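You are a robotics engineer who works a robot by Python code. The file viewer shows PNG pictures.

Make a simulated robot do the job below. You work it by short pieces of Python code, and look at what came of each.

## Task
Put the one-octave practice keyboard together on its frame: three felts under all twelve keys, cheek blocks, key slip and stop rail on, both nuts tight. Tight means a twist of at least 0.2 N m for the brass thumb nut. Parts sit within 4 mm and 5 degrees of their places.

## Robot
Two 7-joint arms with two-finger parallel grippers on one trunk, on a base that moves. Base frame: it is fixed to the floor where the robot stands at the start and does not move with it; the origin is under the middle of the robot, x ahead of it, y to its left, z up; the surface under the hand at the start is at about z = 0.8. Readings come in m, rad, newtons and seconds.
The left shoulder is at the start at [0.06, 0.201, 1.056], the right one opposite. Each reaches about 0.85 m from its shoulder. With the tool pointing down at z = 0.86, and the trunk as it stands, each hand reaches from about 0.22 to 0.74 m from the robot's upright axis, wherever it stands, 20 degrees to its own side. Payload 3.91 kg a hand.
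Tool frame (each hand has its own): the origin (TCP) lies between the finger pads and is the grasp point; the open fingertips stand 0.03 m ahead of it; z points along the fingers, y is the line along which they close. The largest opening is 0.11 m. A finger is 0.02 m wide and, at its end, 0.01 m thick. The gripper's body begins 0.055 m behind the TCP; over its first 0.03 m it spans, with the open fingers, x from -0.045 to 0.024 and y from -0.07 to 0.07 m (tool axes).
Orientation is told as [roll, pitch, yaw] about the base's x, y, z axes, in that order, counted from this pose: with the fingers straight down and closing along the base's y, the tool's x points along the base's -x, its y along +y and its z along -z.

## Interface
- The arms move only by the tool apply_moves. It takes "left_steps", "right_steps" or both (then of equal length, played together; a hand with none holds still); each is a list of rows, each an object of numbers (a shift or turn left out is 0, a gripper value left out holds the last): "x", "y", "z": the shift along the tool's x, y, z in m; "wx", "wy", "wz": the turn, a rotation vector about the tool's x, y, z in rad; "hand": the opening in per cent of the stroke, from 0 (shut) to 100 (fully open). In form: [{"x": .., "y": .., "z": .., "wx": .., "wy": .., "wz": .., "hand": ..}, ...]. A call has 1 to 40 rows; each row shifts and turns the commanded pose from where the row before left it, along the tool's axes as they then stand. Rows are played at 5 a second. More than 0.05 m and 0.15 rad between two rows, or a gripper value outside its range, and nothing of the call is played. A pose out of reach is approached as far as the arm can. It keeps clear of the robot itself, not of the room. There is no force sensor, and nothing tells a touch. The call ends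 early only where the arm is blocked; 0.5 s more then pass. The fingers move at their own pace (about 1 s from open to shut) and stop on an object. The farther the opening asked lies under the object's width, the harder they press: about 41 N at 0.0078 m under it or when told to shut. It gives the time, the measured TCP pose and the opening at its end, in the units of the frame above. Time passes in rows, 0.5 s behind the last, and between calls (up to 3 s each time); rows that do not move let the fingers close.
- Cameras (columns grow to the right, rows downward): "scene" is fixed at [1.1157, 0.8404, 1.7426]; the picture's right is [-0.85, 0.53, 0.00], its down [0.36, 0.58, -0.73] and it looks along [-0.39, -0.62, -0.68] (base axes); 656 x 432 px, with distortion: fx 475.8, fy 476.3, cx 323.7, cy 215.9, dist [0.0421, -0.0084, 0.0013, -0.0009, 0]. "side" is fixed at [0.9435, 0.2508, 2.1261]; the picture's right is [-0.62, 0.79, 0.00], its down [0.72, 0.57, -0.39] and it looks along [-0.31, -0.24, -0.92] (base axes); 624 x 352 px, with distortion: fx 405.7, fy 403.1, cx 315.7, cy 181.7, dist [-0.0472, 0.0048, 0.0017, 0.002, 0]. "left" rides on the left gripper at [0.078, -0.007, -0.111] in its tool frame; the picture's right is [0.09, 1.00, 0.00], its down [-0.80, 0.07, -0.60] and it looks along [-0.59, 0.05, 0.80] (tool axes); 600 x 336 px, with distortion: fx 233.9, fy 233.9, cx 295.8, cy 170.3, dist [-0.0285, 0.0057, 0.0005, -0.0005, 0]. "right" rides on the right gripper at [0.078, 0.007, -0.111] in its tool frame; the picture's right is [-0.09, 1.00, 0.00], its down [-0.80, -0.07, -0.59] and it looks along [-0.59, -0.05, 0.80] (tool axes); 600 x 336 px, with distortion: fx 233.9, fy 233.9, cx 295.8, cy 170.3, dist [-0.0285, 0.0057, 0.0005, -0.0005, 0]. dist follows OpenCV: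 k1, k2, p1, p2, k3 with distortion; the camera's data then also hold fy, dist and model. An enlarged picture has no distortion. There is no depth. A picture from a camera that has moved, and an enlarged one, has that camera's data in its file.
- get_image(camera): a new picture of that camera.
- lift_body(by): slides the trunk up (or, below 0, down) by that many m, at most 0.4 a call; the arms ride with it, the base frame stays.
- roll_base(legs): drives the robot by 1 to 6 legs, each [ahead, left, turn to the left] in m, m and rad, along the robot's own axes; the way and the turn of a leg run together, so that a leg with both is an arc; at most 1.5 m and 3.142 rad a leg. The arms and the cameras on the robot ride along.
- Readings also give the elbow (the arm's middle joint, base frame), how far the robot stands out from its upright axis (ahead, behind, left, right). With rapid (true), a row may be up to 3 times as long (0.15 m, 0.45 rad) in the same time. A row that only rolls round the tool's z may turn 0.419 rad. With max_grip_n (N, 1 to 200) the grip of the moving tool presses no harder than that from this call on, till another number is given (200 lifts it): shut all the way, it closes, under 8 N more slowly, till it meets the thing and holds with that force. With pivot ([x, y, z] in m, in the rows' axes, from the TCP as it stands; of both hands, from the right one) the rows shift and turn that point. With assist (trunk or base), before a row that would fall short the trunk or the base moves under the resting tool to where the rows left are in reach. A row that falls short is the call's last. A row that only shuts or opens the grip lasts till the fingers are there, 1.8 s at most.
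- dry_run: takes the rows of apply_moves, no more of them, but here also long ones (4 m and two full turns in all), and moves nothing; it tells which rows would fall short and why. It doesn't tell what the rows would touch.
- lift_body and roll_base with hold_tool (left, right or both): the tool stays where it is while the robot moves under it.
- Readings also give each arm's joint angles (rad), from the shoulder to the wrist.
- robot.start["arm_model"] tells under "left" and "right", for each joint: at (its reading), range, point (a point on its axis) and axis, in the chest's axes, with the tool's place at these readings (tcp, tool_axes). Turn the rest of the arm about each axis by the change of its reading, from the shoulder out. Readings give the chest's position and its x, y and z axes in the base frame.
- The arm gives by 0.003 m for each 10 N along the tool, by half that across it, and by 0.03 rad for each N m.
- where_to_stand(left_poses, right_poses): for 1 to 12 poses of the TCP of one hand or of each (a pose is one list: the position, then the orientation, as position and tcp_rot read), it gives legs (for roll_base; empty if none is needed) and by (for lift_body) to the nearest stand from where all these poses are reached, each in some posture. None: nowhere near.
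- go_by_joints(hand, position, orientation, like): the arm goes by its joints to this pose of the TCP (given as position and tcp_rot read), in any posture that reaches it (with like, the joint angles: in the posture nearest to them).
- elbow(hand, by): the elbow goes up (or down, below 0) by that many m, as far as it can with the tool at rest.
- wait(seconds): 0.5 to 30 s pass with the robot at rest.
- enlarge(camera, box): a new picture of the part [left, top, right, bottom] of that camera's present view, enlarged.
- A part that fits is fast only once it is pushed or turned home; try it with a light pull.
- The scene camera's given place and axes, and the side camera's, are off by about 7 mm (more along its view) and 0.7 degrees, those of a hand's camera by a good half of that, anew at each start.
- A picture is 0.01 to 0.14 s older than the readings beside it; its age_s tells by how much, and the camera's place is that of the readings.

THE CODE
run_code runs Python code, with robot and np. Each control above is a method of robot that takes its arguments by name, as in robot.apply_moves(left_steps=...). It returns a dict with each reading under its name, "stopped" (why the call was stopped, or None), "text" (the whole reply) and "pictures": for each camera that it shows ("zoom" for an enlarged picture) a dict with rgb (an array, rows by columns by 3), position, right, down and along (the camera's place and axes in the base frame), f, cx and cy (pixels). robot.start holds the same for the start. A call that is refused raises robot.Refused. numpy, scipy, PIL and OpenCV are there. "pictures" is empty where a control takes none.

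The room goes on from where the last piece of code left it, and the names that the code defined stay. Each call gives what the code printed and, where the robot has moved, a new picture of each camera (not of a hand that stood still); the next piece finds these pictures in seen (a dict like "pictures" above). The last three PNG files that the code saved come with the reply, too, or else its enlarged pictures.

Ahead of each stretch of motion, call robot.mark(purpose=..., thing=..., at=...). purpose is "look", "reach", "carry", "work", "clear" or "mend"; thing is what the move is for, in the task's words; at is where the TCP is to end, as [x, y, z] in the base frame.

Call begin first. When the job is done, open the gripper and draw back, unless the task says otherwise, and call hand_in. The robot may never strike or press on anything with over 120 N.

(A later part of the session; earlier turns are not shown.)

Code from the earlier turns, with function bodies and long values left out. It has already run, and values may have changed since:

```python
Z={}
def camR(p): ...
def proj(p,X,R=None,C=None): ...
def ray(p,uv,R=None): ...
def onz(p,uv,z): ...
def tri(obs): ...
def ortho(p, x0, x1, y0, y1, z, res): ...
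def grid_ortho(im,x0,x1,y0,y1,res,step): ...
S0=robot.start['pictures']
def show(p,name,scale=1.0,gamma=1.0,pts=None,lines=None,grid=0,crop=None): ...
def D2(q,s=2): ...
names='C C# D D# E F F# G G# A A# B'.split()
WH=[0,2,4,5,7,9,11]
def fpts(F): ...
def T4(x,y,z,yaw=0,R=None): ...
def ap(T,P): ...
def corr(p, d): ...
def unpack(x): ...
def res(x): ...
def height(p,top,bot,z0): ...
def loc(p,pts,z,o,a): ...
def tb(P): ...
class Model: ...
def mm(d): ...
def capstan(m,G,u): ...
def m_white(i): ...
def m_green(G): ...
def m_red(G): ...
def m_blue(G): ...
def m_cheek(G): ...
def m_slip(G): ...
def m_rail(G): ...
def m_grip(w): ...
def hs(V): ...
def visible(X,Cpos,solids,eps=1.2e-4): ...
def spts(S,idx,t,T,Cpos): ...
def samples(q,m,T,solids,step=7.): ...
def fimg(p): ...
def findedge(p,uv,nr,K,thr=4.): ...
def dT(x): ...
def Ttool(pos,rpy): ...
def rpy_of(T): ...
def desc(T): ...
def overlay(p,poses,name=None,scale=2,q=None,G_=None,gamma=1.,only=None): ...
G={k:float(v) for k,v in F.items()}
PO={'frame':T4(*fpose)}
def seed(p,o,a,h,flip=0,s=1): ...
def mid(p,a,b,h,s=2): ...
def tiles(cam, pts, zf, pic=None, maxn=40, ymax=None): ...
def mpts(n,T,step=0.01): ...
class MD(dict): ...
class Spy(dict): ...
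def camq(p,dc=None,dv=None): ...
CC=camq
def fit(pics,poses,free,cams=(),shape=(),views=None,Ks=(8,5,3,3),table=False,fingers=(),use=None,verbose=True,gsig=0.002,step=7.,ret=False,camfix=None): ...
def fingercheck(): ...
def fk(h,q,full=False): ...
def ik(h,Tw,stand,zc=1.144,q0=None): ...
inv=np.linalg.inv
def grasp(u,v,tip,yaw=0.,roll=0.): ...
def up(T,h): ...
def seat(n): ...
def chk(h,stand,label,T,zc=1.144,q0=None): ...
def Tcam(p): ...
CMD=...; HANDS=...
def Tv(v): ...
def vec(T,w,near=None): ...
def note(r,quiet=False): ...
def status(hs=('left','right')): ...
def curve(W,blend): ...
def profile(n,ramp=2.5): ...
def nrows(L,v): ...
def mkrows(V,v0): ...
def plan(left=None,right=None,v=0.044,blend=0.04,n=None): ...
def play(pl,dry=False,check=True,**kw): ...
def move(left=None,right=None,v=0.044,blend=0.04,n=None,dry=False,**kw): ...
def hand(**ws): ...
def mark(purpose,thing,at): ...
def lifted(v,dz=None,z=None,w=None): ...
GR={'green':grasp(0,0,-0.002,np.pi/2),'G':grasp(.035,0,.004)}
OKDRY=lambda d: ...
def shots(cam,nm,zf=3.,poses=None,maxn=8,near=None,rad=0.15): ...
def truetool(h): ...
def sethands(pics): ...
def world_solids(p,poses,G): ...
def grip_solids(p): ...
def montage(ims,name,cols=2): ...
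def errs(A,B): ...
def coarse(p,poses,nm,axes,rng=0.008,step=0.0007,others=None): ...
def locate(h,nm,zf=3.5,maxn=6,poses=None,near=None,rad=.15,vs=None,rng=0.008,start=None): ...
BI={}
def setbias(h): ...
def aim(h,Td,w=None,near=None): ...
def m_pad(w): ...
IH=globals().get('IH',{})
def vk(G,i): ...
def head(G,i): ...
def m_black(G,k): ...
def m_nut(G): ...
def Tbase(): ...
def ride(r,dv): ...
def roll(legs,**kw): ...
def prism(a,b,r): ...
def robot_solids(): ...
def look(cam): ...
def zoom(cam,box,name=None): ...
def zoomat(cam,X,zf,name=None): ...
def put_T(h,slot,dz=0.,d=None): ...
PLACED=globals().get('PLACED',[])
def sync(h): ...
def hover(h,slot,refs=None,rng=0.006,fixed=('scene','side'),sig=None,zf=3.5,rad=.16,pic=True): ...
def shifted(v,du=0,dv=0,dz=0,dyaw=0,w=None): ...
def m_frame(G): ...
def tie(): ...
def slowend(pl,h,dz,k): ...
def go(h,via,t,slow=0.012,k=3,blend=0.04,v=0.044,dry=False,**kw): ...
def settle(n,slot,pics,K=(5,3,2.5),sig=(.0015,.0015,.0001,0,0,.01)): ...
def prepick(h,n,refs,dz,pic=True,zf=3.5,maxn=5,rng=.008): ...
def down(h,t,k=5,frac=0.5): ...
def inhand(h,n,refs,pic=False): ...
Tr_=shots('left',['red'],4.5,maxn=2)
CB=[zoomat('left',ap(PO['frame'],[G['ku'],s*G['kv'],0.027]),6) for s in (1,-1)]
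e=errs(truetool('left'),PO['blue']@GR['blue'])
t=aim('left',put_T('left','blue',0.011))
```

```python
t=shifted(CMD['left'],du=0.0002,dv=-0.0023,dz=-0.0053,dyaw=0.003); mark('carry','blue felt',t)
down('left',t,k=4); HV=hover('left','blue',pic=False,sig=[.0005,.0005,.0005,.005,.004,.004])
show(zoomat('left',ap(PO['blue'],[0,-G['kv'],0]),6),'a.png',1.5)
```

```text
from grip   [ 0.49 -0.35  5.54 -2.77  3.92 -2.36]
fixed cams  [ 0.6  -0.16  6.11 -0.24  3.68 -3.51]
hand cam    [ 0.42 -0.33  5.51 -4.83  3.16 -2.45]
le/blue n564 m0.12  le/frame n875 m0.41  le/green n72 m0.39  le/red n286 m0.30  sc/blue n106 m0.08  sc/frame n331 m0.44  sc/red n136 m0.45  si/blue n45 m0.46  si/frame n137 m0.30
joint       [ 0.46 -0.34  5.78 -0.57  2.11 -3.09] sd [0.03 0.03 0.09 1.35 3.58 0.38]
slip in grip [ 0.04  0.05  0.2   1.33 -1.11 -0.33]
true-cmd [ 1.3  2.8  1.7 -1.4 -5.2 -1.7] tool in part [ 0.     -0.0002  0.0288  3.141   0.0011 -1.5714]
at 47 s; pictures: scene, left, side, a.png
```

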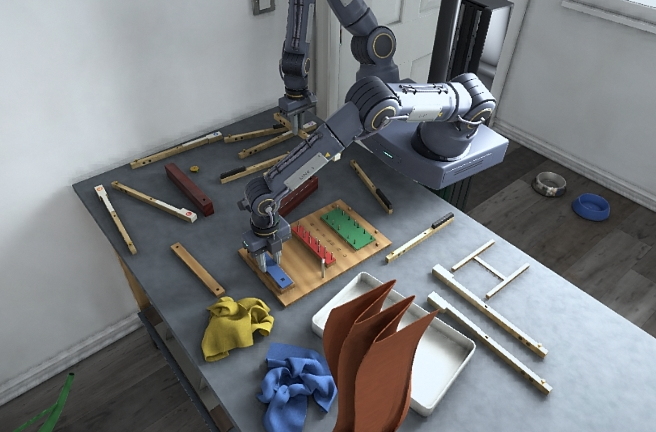

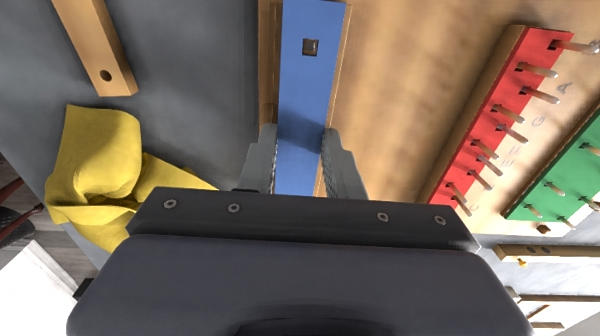

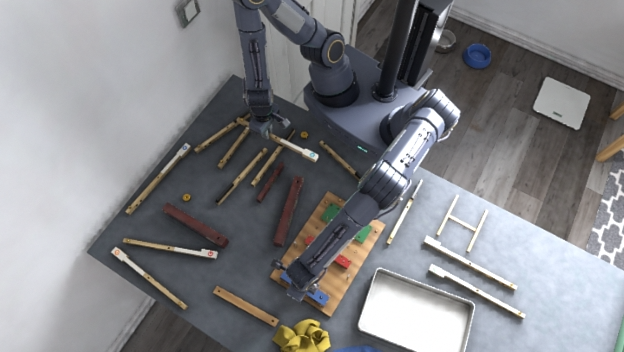

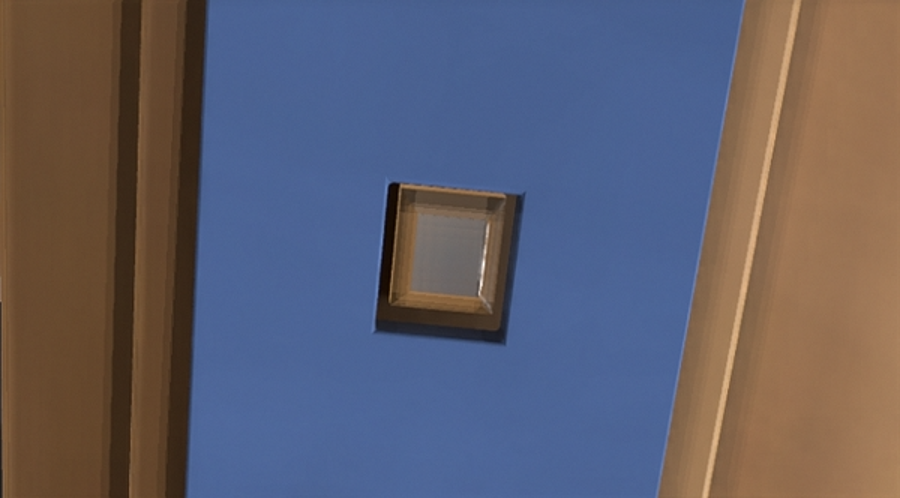

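```python
t=shifted(CMD['left'],du=-0.0004,dv=0.0002,dz=-0.005); mark('carry','blue felt',t)
move(left=[t],n=3); HV=hover('left','blue',pic=False,sig=[.0005,.0005,.0005,.005,.004,.004])
e=errs(PO['blue'],PO['frame']@seat('blue')); assert e[2]<2.2 and np.abs(e[:2]).max()<1.3,e
mark('clear','blue felt',t); hand(left=0.044)
IH.pop('left'); PO['blue']=PO['frame']@seat('blue')@T4(e[0]*1e-3,e[1]*1e-3,0); PLACED.append('blue')
Tl=locate('left',['frame','red'],zf=3,maxn=4); Tb_=shots('left',['blue'],4.5,maxn=2)+shots('scene',['blue'],6,maxn=1); settle('blue','blue',Tb_,sig=(.001,.001,.001,.005,.005,.01))
montage([overlay(p,PO,scale=1.2) for p in Tb_],'a.png')
```

```text
from grip   [ 0.2  -0.26  1.43 -0.71  1.22  5.33]
fixed cams  [ 0.41 -0.24  1.46 -2.23  1.23  4.81]
hand cam    [ 0.13 -0.29  1.27 -1.01  1.52  5.29]
le/blue n519 m0.13  le/frame n839 m0.44  le/green n66 m0.36  le/red n289 m0.34  sc/blue n106 m0.29  sc/frame n314 m0.44  sc/red n129 m0.22  si/blue n42 m0.32  si/frame n137 m0.31
joint       [ 0.16 -0.32  1.16 -2.15  2.94  4.61] sd [0.03 0.03 0.09 1.4  3.61 0.4 ]
slip in grip [-0.   -0.01 -0.27 -1.78  1.94 -0.28]
true-cmd [ 1.4  2.6  2.4 -2.5 -5.5  6.3] tool in part [-0.     -0.0002  0.0291 -3.1403  0.0029 -1.5711]
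le/frame n545 m0.38  le/red n289 m0.32
left view [ 1.25 -1.45 -0.84  2.08  1.43 -1.65] sd [0.04 0.05 0.14 0.74 0.91 0.34] true-cmd [ 1.54  3.01  0.25 -1.14 -5.58  7.01]
blue lies at [-0.34 -0.33  0.12  3.17 -1.46  3.28]
at 49 s; pictures: scene, left, side, a.png
```

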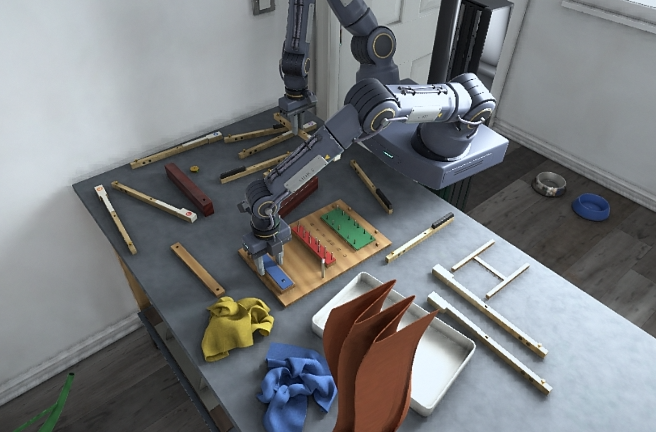

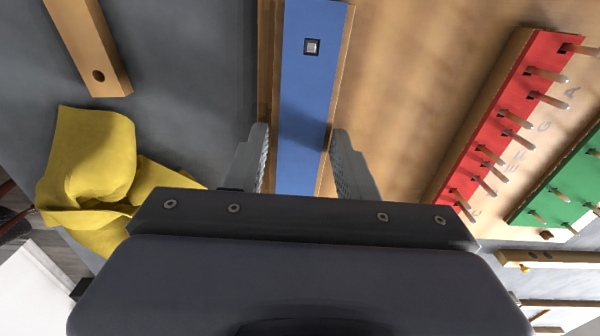

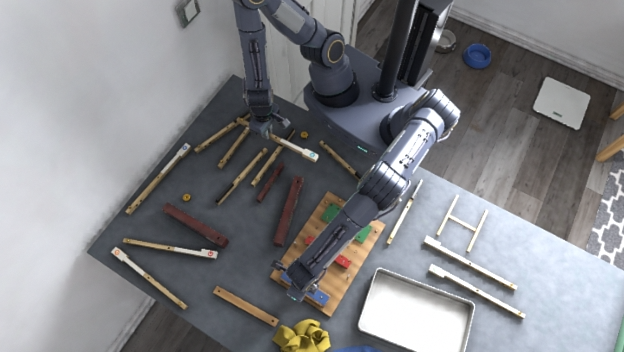

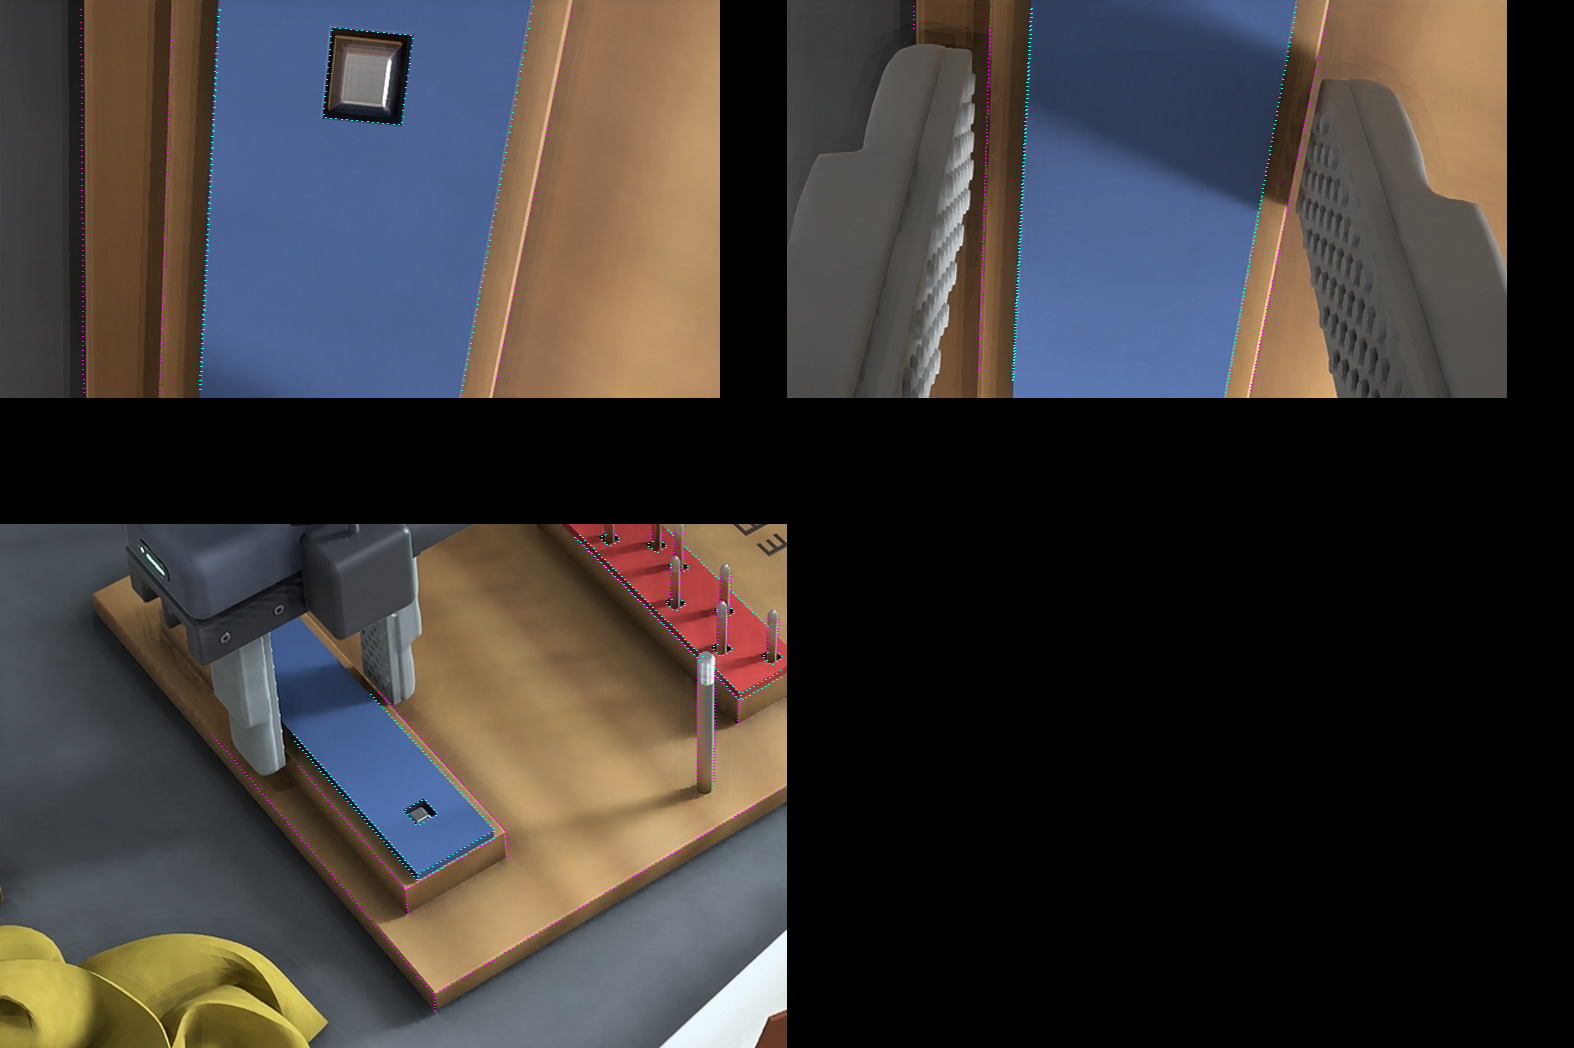

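```python
print('tray corner',tri([(CC(S0['scene']),[364,272]),(CC(S0['side']),[378,268.5])]))
GR['F']=grasp(.035,0,.005)
Tg=inv(IH['right'][1]); d=desc(Tg); IH['right']=('G',inv(grasp(d[0]+0.0002,0,0.0048)@dT(np.array([0,0,0,0,-0.004,0])))); print(desc(inv(IH['right'][1])),d)
BI['left']=np.array([0,-0.5,2,-2,-1,2])*1e-3; BI['right']=np.array([0.5,0,2.5,-2,0,4])*1e-3
tl=aim('left',up(PO['F']@GR['F'],0.03),0.028); tr=aim('right',put_T('right','G',0.032)); print(tl,tr)
pl=plan(left=[lifted(CMD['left'],z=0.94),lifted(tl,z=0.93),lifted(tl,0.012)],right=[lifted(CMD['right'],z=0.945),lifted(tr,z=0.945),lifted(tr,0.012)],blend={'left':0.04,'right':0.03})
pl=slowend(pl,'both',0.012,3)
print(np.c_[pl['left'][:,:3],pl['right'][:,:3],pl['right'][:,5]])
mark('carry','key G (right hand); left hand to key F',tr)
play(pl); status()
HV=hover('right','G')
```

```text
tray corner (array([0.6175, 0.2479, 0.8384]), [np.float64(0.0014614305017599573), np.float64(0.0014614305017600663)])
[0.0345 0.     0.0348 3.1416 0.004  3.1416] [ 0.0343  0.0002  0.0348 -3.1351  0.0081  3.1415]
[0.4742 0.5712 0.8624 0.002  0.001  1.7033 0.028 ] [ 0.6991  0.0678  0.8927  0.002  -0.004   0.0912  0.    ]
[[ 0.804   0.0966  0.8665  0.4866 -0.3176  0.9329 -1.4201]
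 [ 0.804   0.0966  0.8977  0.4956 -0.3011  0.9446 -1.3557]
 [ 0.7942  0.1107  0.9349  0.5101 -0.2749  0.945  -1.2526]
 [ 0.7698  0.1458  0.939   0.5246 -0.2486  0.945  -1.1496]
 [ 0.7451  0.1814  0.9382  0.5391 -0.2223  0.945  -1.0466]
 [ 0.7203  0.2171  0.9375  0.5536 -0.1961  0.945  -0.9436]
 [ 0.6956  0.2527  0.9367  0.5681 -0.1698  0.945  -0.8406]
 [ 0.6708  0.2883  0.936   0.5825 -0.1435  0.945  -0.7375]
 [ 0.646   0.324   0.9352  0.597  -0.1173  0.945  -0.6345]
 [ 0.6213  0.3596  0.9345  0.6115 -0.091   0.945  -0.5315]
 [ 0.5965  0.3952  0.9337  0.626  -0.0647  0.945  -0.4285]
 [ 0.5717  0.4309  0.933   0.6405 -0.0385  0.945  -0.3255]
 [ 0.547   0.4665  0.9322  0.655  -0.0122  0.945  -0.2224]
 [ 0.5222  0.5021  0.9315  0.6695  0.0141  0.945  -0.1194]
 [ 0.4975  0.5378  0.9307  0.6839  0.0403  0.945  -0.0164]
 [ 0.4767  0.5677  0.912   0.6972  0.0644  0.9333  0.078 ]
 [ 0.4742  0.5712  0.8848  0.6991  0.0678  0.9127  0.0912]
 [ 0.4742  0.5712  0.8744  0.6991  0.0678  0.9047  0.0912]
 [ 0.4742  0.5712  0.8704  0.6991  0.0678  0.9007  0.0912]
 [ 0.4742  0.5712  0.8664  0.6991  0.0678  0.8967  0.0912]
 [ 0.4742  0.5712  0.8624  0.6991  0.0678  0.8927  0.0912]]
left at [ 0.4741  0.5709  0.8643 -0.     -0.003   1.709   0.0281] minus cmd (mm,mrad) [-0.1 -0.3  1.9 -2.  -4.   5.7] q [1.035, 0.775, -0.058, 1.325, -0.19, 0.738, 0.759] elbow [0.3507, 0.3963, 1.299]
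right at [ 0.6978  0.0673  0.8941  0.008  -0.004   0.095   0.0114] minus cmd (mm,mrad) [-1.3 -0.5  1.4  6.   0.   3.8] q [-0.391, 1.442, 0.442, 0.934, -0.834, 1.141, 0.894] elbow [0.54, -0.1744, 1.226]
t 54.6 chest [0.1728, -0.0763, 1.143] base [0.1725, -0.0772, -0.001]
from grip   [-2.34  0.66 31.39  6.24  6.34 -0.98]
fixed cams  [-2.03  0.67 31.34 -4.66 -4.23  1.57]
hand cam    [-2.2   0.62 31.17  7.63  1.04  3.28]
ri/G n568 m0.37  ri/frame n1477 m0.39  ri/red n1099 m0.46  sc/G n374 m0.36  sc/blue n82 m0.08  sc/frame n649 m0.25  sc/green n299 m0.47  sc/red n196 m0.73  si/G n115 m0.41  si/blue n159 m0.30  si/frame n457 m0.43  si/green n59 m0.35  si/red n43 m0.38
joint       [-2.11  0.63 31.15  6.43 -4.36  2.02] sd [0.04 0.03 0.07 1.45 0.75 0.39]
slip in grip [  0.23  -0.02  -0.22  -0.02 -11.51   2.94]
true-cmd [-1.6  0.2  1.6  4.4  7.2  3.1] tool in part [ 0.0347 -0.0001  0.0346  3.1416 -0.0075  3.1387]
at 55 s; pictures: scene, right, left, side, a.png, b.png
```

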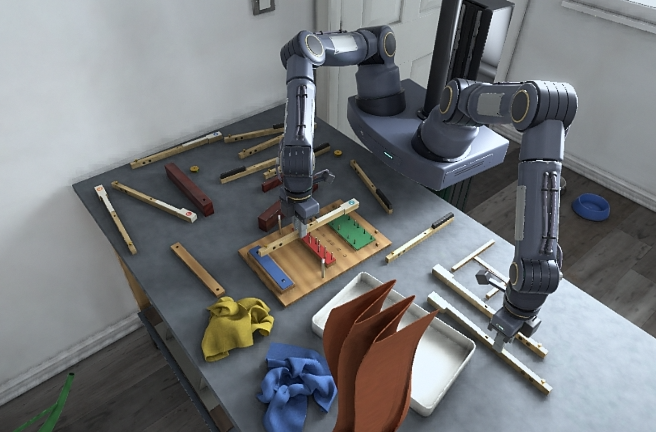

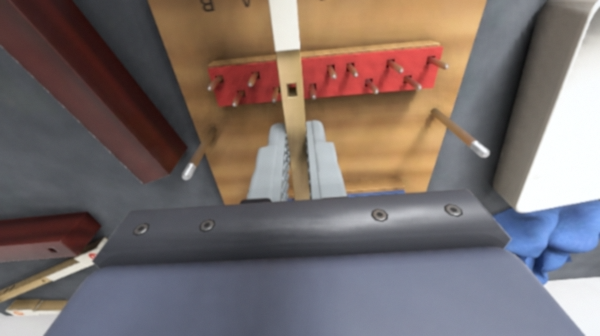

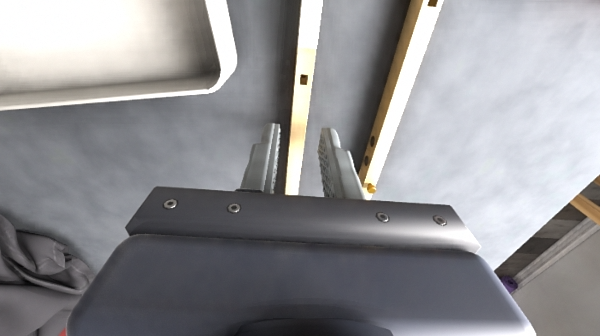

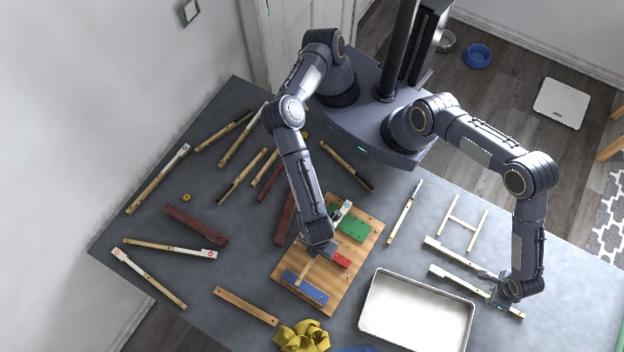

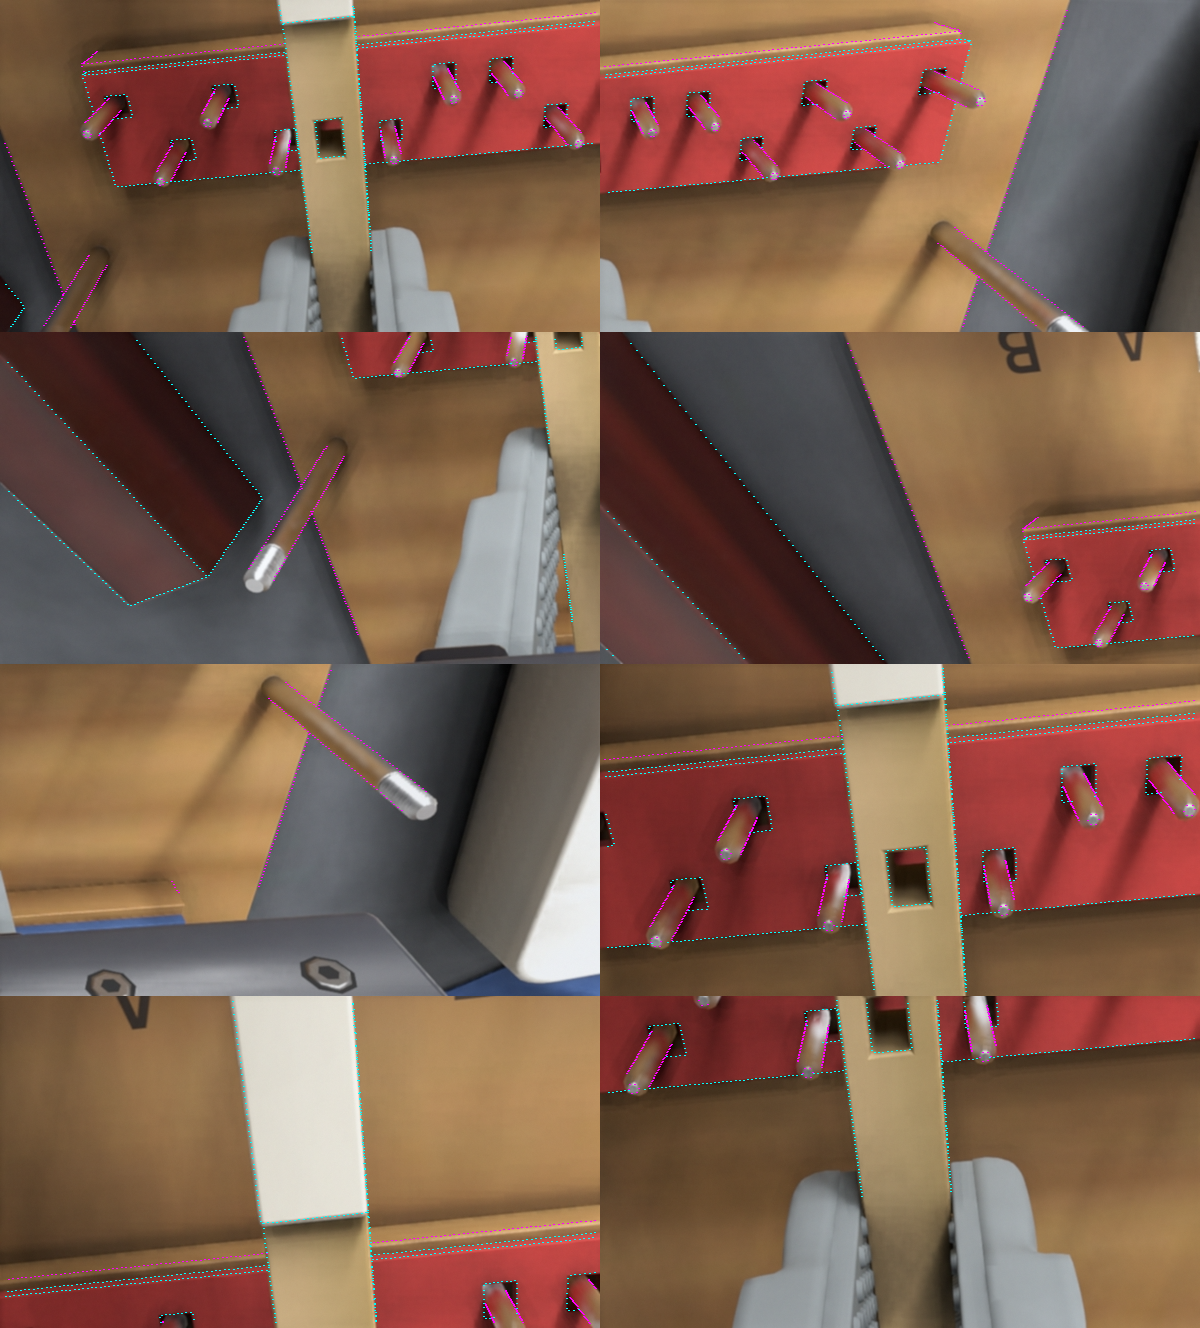

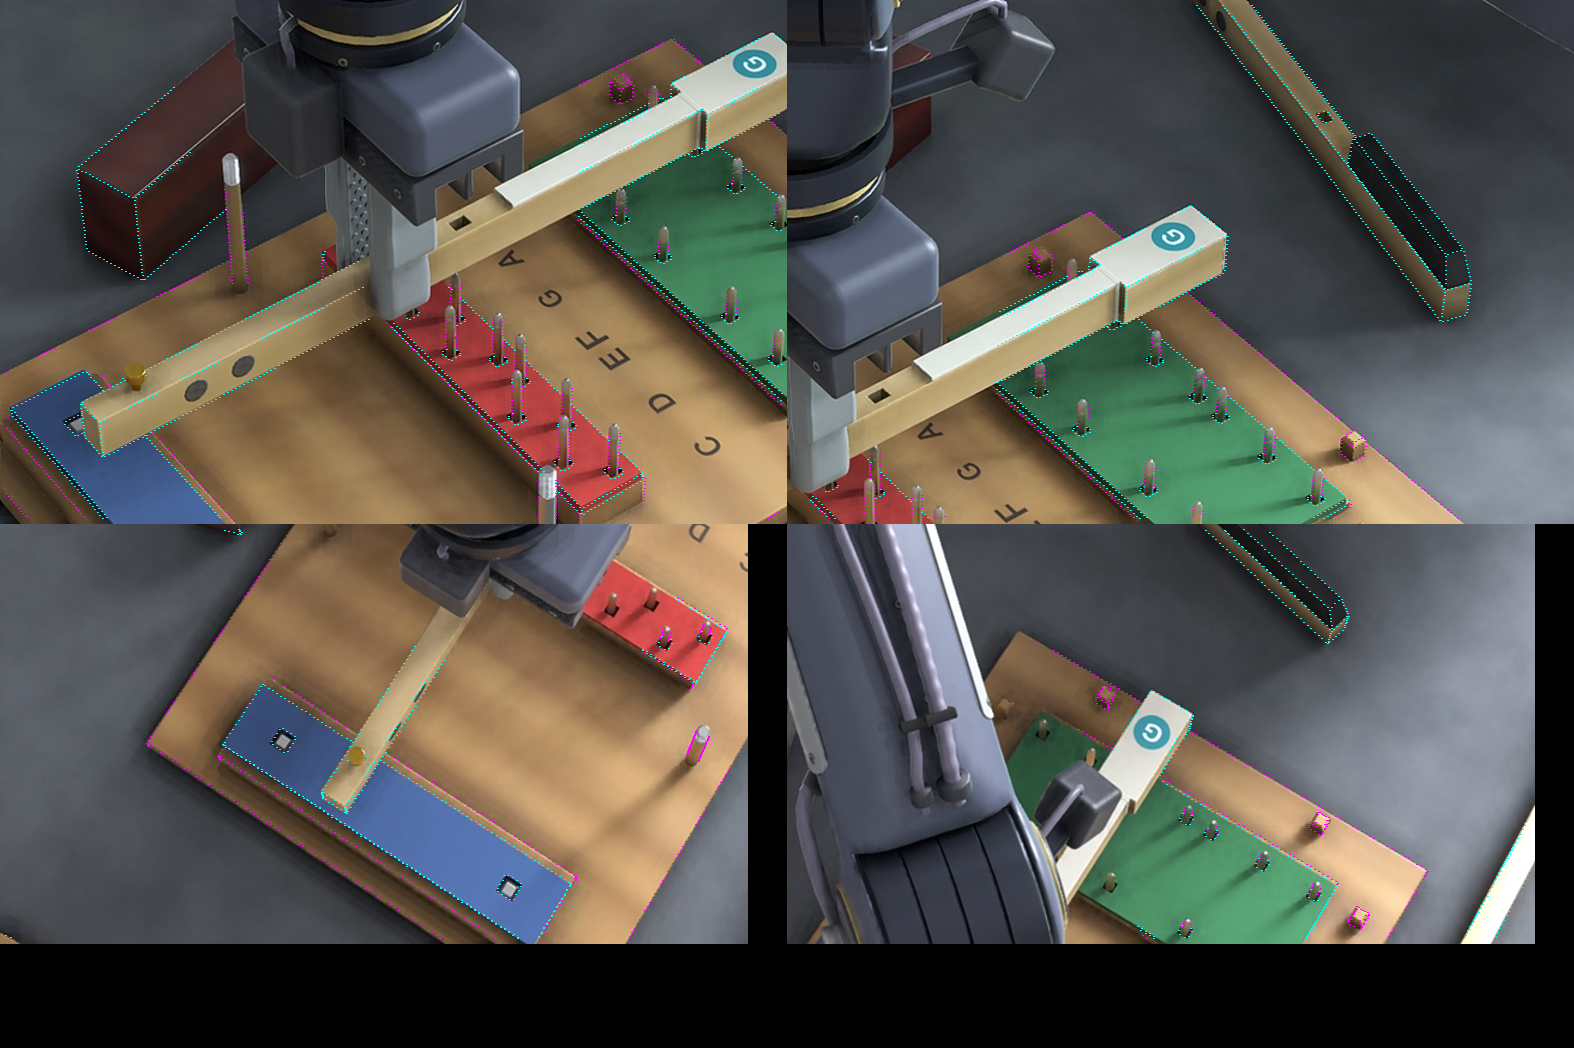

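```python
lib=r'''
def keyerr(n,slot):
    S=PO['frame']@seat(slot); e=errs(PO[n],S); uf=(G['uw']-G['pw']) if names.index(slot) in WH else (G['ub']-G['pb'])
    D=inv(S)@PO[n]; f=(ap(D,[uf,0,0])-[uf,0,0])*1000; tl=(ap(D,[.15,0,0])-[.15,0,0])*1000
    print(n,'hole',e[:3],'front pin',np.round(f,2),'tail',np.round(tl,2),'rot',e[3:]); return e,f
def fix(h,slot,dz,gain=(.8,.9),grot=.7,off=(0,0,0,0,0,0)):
    "command that takes out the measured error of the held part and leaves it dz above its seat"
    n=IH[h][0]; S=PO['frame']@seat(slot); e=errs(PO[n],S)*1e-3; want=np.array(off,float); want[2]+=dz
    k=np.array([gain[0],gain[1],1,grot,grot,grot]); return aim(h,S@dT(e+k*(want-e))@inv(IH[h][1]))
def downs(k=5,frac=.5,**ts):
    W={}
    for h,t in ts.items():
        a=np.array(t); a[2]=CMD[h][2]+(frac[h] if isinstance(frac,dict) else frac)*(t[2]-CMD[h][2]); W[h]=[a,t]
    return move(**W,n=k,blend=0.003)
KS=[.0005,.0003,.0005,.004,.008,.004]
'''
open('lib17.py','w').write(lib); exec(lib)
prepick('left','F',['E'],0.03,pic=False)
tl=aim('left',PO['F']@GR['F']); tr=fix('right','G',0.018)
mark('carry','key G (right hand); left hand to key F',tr)
downs(k=6,frac={'left':.4,'right':.3},left=tl,right=tr); status()
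HV=hover('right','G',sig=KS,pic=False); keyerr('G','G')
prepick('left','F',['E'],0.0)
```

```text
le/E n364 m0.27  le/F n710 m0.34
part moved [ 0.13 -0.51 -0.02  0.    0.    1.07] tool vs wanted [ -1.02  -0.45  -0.69 -16.28   1.82  -2.72] true-cmd [ 0.8  0.8  2.7 14.3  0.8  5.8]
left at [ 0.4742  0.5694  0.834  -0.012   0.      1.706   0.0281] minus cmd (mm,mrad) [ 0.3 -0.8  2.3  2.3  0.8  5.5] q [1.052, 0.838, -0.052, 1.311, -0.18, 0.681, 0.745] elbow [0.3521, 0.4082, 1.2783]
right at [ 0.6989  0.0672  0.8814 -0.004   0.004   0.099   0.0114] minus cmd (mm,mrad) [-2.  -0.3  2.  -1.5  5.   9.3] q [-0.394, 1.475, 0.433, 0.904, -0.834, 1.143, 0.885] elbow [0.5393, -0.1708, 1.2187]
t 56.0 chest [0.1729, -0.0765, 1.143] base [0.1725, -0.0772, -0.001]
from grip   [-1.66  0.67 18.66 -4.26  0.96  3.95]
fixed cams  [ -1.63   0.57  18.65 -10.96   3.07   2.79]
hand cam    [-1.64  0.64 18.52 -3.05  1.36  5.69]
ri/G n602 m0.27  ri/frame n1381 m0.41  ri/red n998 m0.51  sc/G n372 m0.31  sc/blue n101 m0.07  sc/frame n707 m0.25  sc/green n327 m0.48  sc/red n188 m0.65  si/G n116 m0.39  si/blue n164 m0.34  si/frame n480 m0.34  si/green n74 m0.27  si/red n43 m0.42
joint       [-1.68  0.64 18.61 -3.32  2.37  3.75] sd [0.03 0.02 0.07 1.35 0.76 0.39]
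slip in grip [-0.02 -0.02  0.    0.55  0.34 -0.31]
true-cmd [-2.8  1.   2.1 -1.4 10.5  6.5] tool in part [ 0.0347 -0.      0.0346 -3.141  -0.0072  3.139 ]
G hole [-1.68  0.64 18.61] front pin [-1.68  0.12 18.94] tail [-1.68  1.2  18.25] rot [-3.32  2.37  3.75]
le/E n343 m0.52  le/F n504 m0.33
part moved [ 0.09 -0.12 -0.04  0.    0.    0.42] tool vs wanted [ 1.26  0.33 -0.58 -4.59  5.46 -2.39] true-cmd [ 0.7 -0.4  3.2 18.9  6.3  8.6]
at 56 s; pictures: scene, right, left, side, a.png
```

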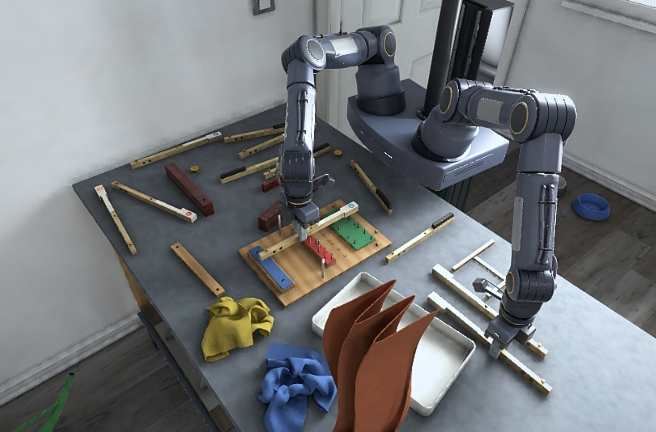

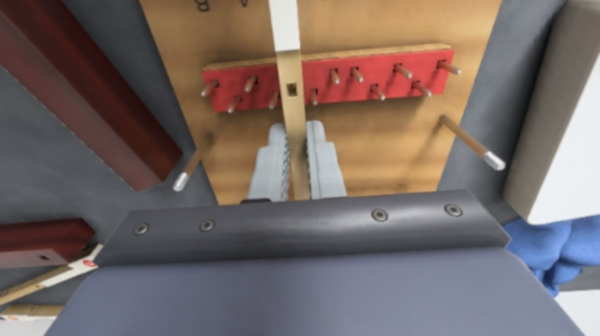

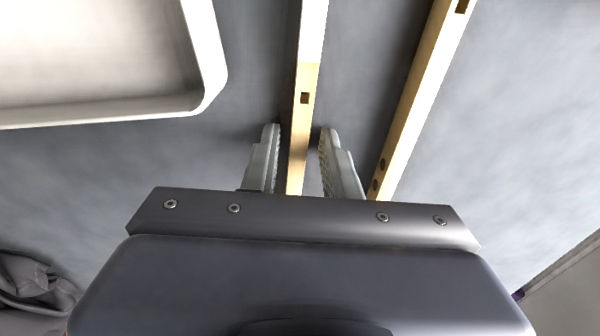

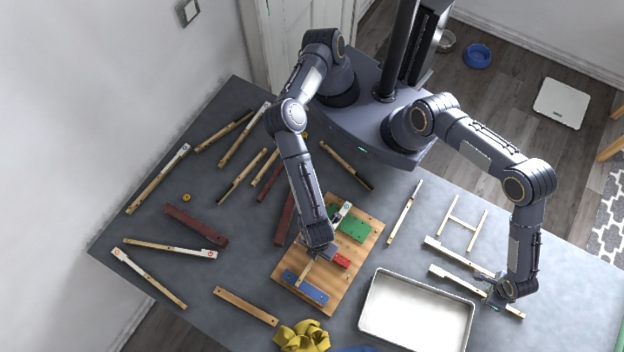

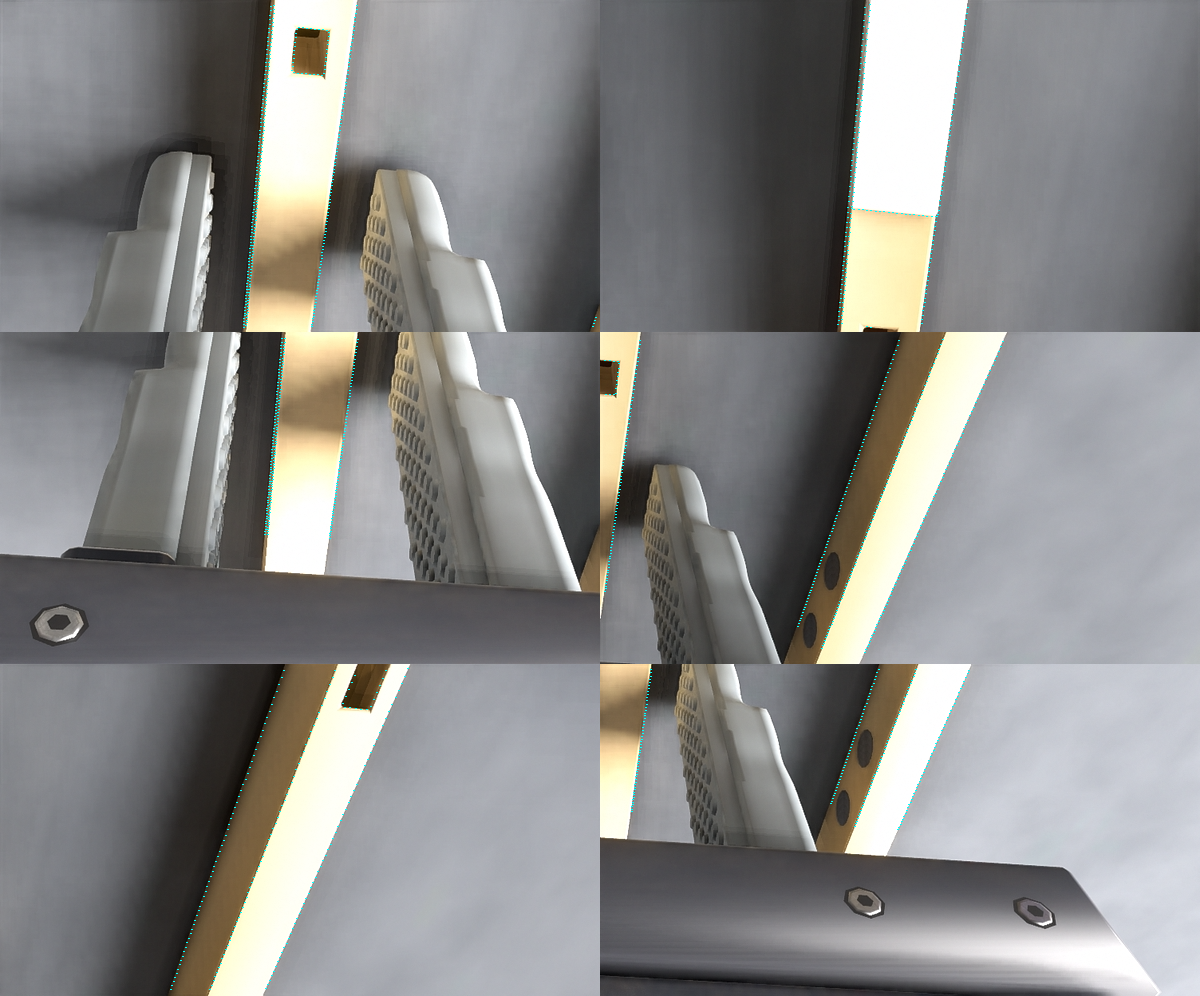

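```python
tr=fix('right','G',0.0075,gain=(1.0,.7),grot=.4)
mark('carry','key G (right hand); left hand grips key F',tr)
pl=plan(right=[lifted(tr,0.006),tr],n=5,blend=0.002); pl['left']=np.array([np.r_[CMD['left'][:6],0.0]]*5)
play(pl,max_grip_n=35); status()
HV=hover('right','G',sig=KS,pic=False); keyerr('G','G')
p=zoomat('scene',ap(PO['G'],[-.135,0,0]),6); show(p,'a.png',2)
```

```text
left at [ 0.4739  0.5706  0.8344 -0.014  -0.008   1.707   0.0114] minus cmd (mm,mrad) [ 0.   0.4  2.7  0.3 -7.2  6.5] q [1.051, 0.838, -0.056, 1.314, -0.182, 0.674, 0.747] elbow [0.3544, 0.4025, 1.278]
right at [ 0.7023  0.0677  0.872  -0.003   0.004   0.092   0.011 ] minus cmd (mm,mrad) [-0.3  0.6  3.6 -1.8  5.9  3.7] q [-0.393, 1.497, 0.424, 0.887, -0.836, 1.129, 0.881] elbow [0.5402, -0.168, 1.212]
t 57.4 chest [0.1727, -0.0765, 1.143] base [0.1725, -0.0772, -0.001]
from grip   [ 0.7   0.62  7.64 -1.77  1.06  0.12]
fixed cams  [ 0.67  0.6   7.86 -8.46  0.21  0.55]
hand cam    [ 0.46  0.62  8.1  -0.08  7.51  1.46]
ri/G n593 m0.20  ri/frame n1476 m0.43  ri/red n1073 m0.47  sc/G n373 m0.26  sc/blue n111 m0.08  sc/frame n705 m0.28  sc/green n330 m0.42  sc/red n180 m0.61  si/G n115 m0.28  si/blue n161 m0.29  si/frame n497 m0.44  si/green n94 m0.20  si/red n43 m0.37
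joint       [ 0.66  0.62  7.85 -0.01  0.08  0.69] sd [0.03 0.02 0.07 1.32 0.77 0.39]
slip in grip [-0.03 -0.01  0.28  1.35 -1.19  0.57]
true-cmd [-2.2  1.4  2.2 -0.7 10.3  4.4] tool in part [ 0.0348  0.      0.0343 -3.1397 -0.0084  3.1384]
G hole [0.66 0.62 7.85] front pin [0.66 0.52 7.86] tail [0.66 0.72 7.83] rot [-0.01  0.08  0.69]
at 57 s; pictures: scene, right, left, side, a.png
```

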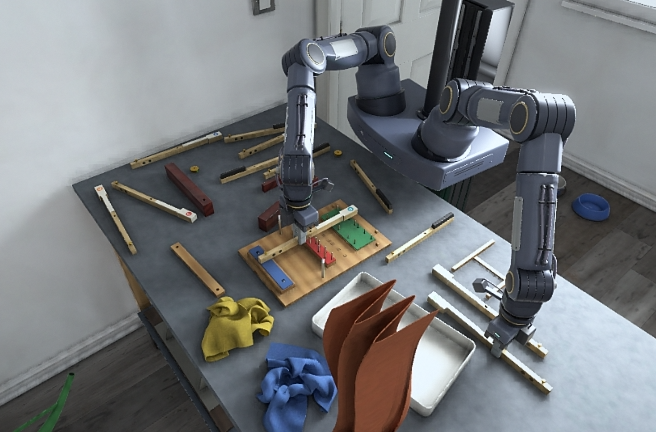

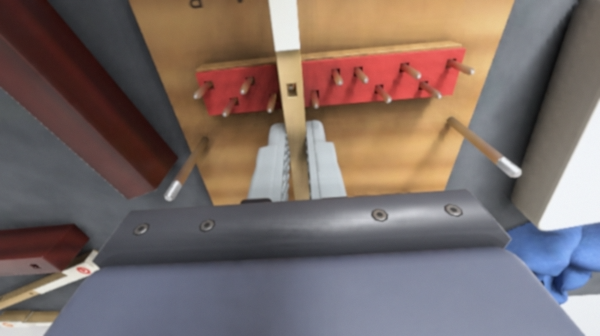

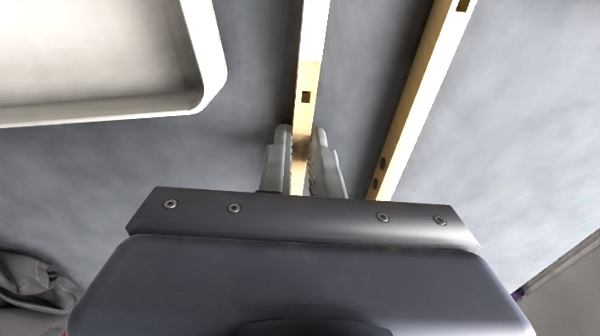

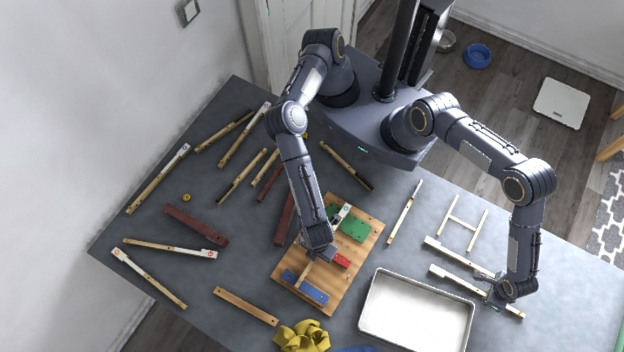

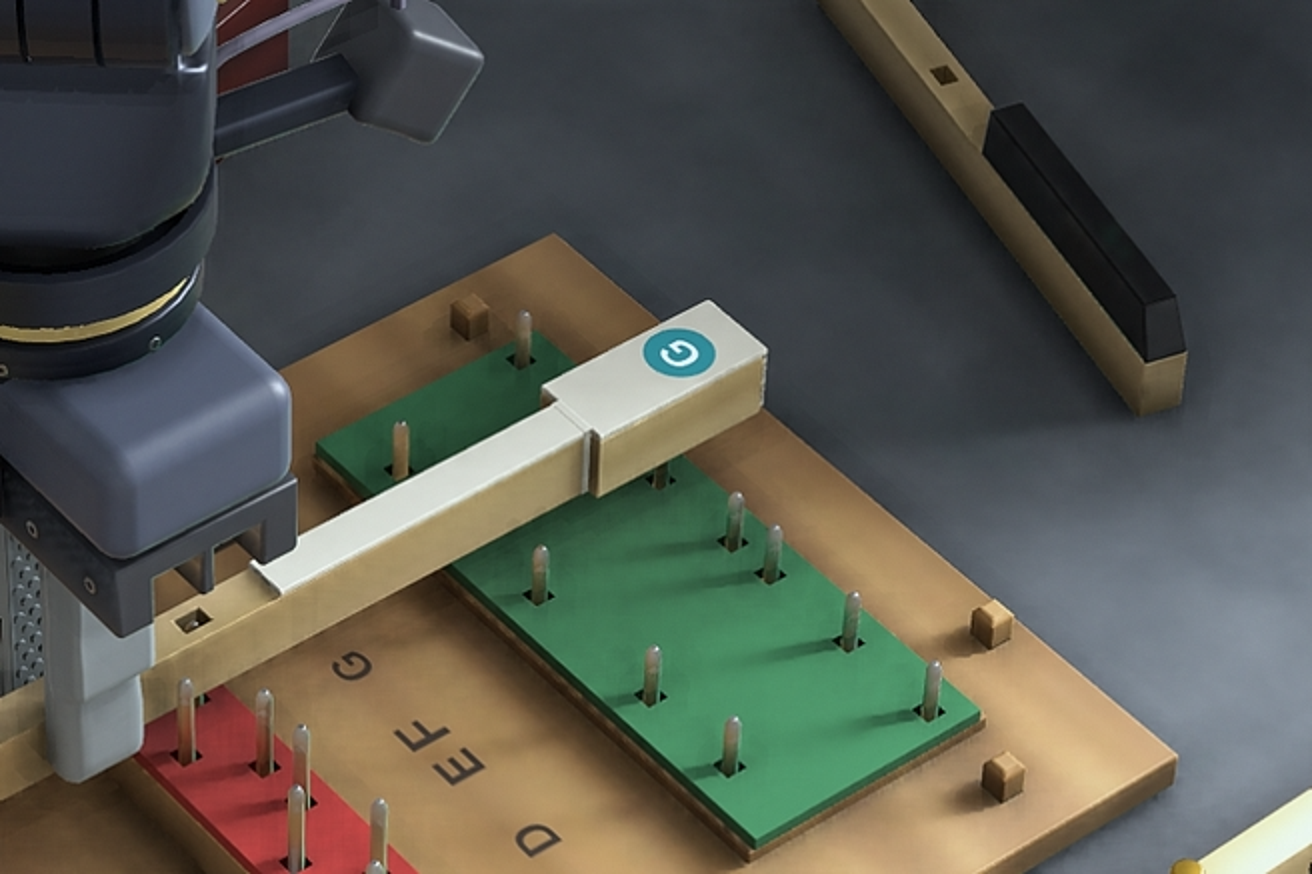

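```python
tr=shifted(CMD['right'],du=-0.0003,dv=-0.0007,dz=-0.0077); mark('carry','key G',tr)
down('right',tr,k=4); status(['right'])
HV=hover('right','G',sig=KS,pic=False); e,f=keyerr('G','G')
p=zoomat('scene',ap(PO['G'],[-.1,0,0]),6); show(p,'a.png',2)
```

```text
right at [ 0.7001  0.0678  0.8653 -0.001   0.      0.094   0.011 ] minus cmd (mm,mrad) [-2.3  1.4  4.6  0.2  1.9  5.7] q [-0.391, 1.51, 0.421, 0.883, -0.838, 1.117, 0.881] elbow [0.5402, -0.169, 1.2054]
t 58.5 chest [0.1725, -0.0765, 1.143] base [0.1725, -0.0772, -0.001]
from grip   [ 0.12  0.6   1.36 -0.08 -0.4   0.95]
fixed cams  [ 0.32  0.67  1.25 -6.49 -0.32  0.48]
hand cam    [-0.13  0.62  1.72 -0.15  8.08  1.91]
ri/G n589 m0.26  ri/frame n1497 m0.43  ri/red n1050 m0.45  sc/G n370 m0.25  sc/blue n116 m0.09  sc/frame n709 m0.26  sc/green n332 m0.55  sc/red n174 m0.64  si/G n115 m0.35  si/blue n160 m0.27  si/frame n501 m0.40  si/green n99 m0.33  si/red n43 m0.37
joint       [ 0.17  0.61  1.14  0.24 -0.94  1.  ] sd [0.03 0.02 0.07 1.33 0.76 0.39]
slip in grip [ 0.06 -0.01 -0.15 -0.08 -1.4  -0.08]
true-cmd [-2.5  2.1  3.3 -0.4 10.7  4.8] tool in part [ 0.0348  0.      0.0344 -3.1398 -0.0098  3.1385]
G hole [0.17 0.61 1.14] front pin [0.17 0.48 1.01] tail [0.17 0.76 1.28] rot [ 0.24 -0.94  1.  ]
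at 59 s; pictures: scene, right, side, a.png
```

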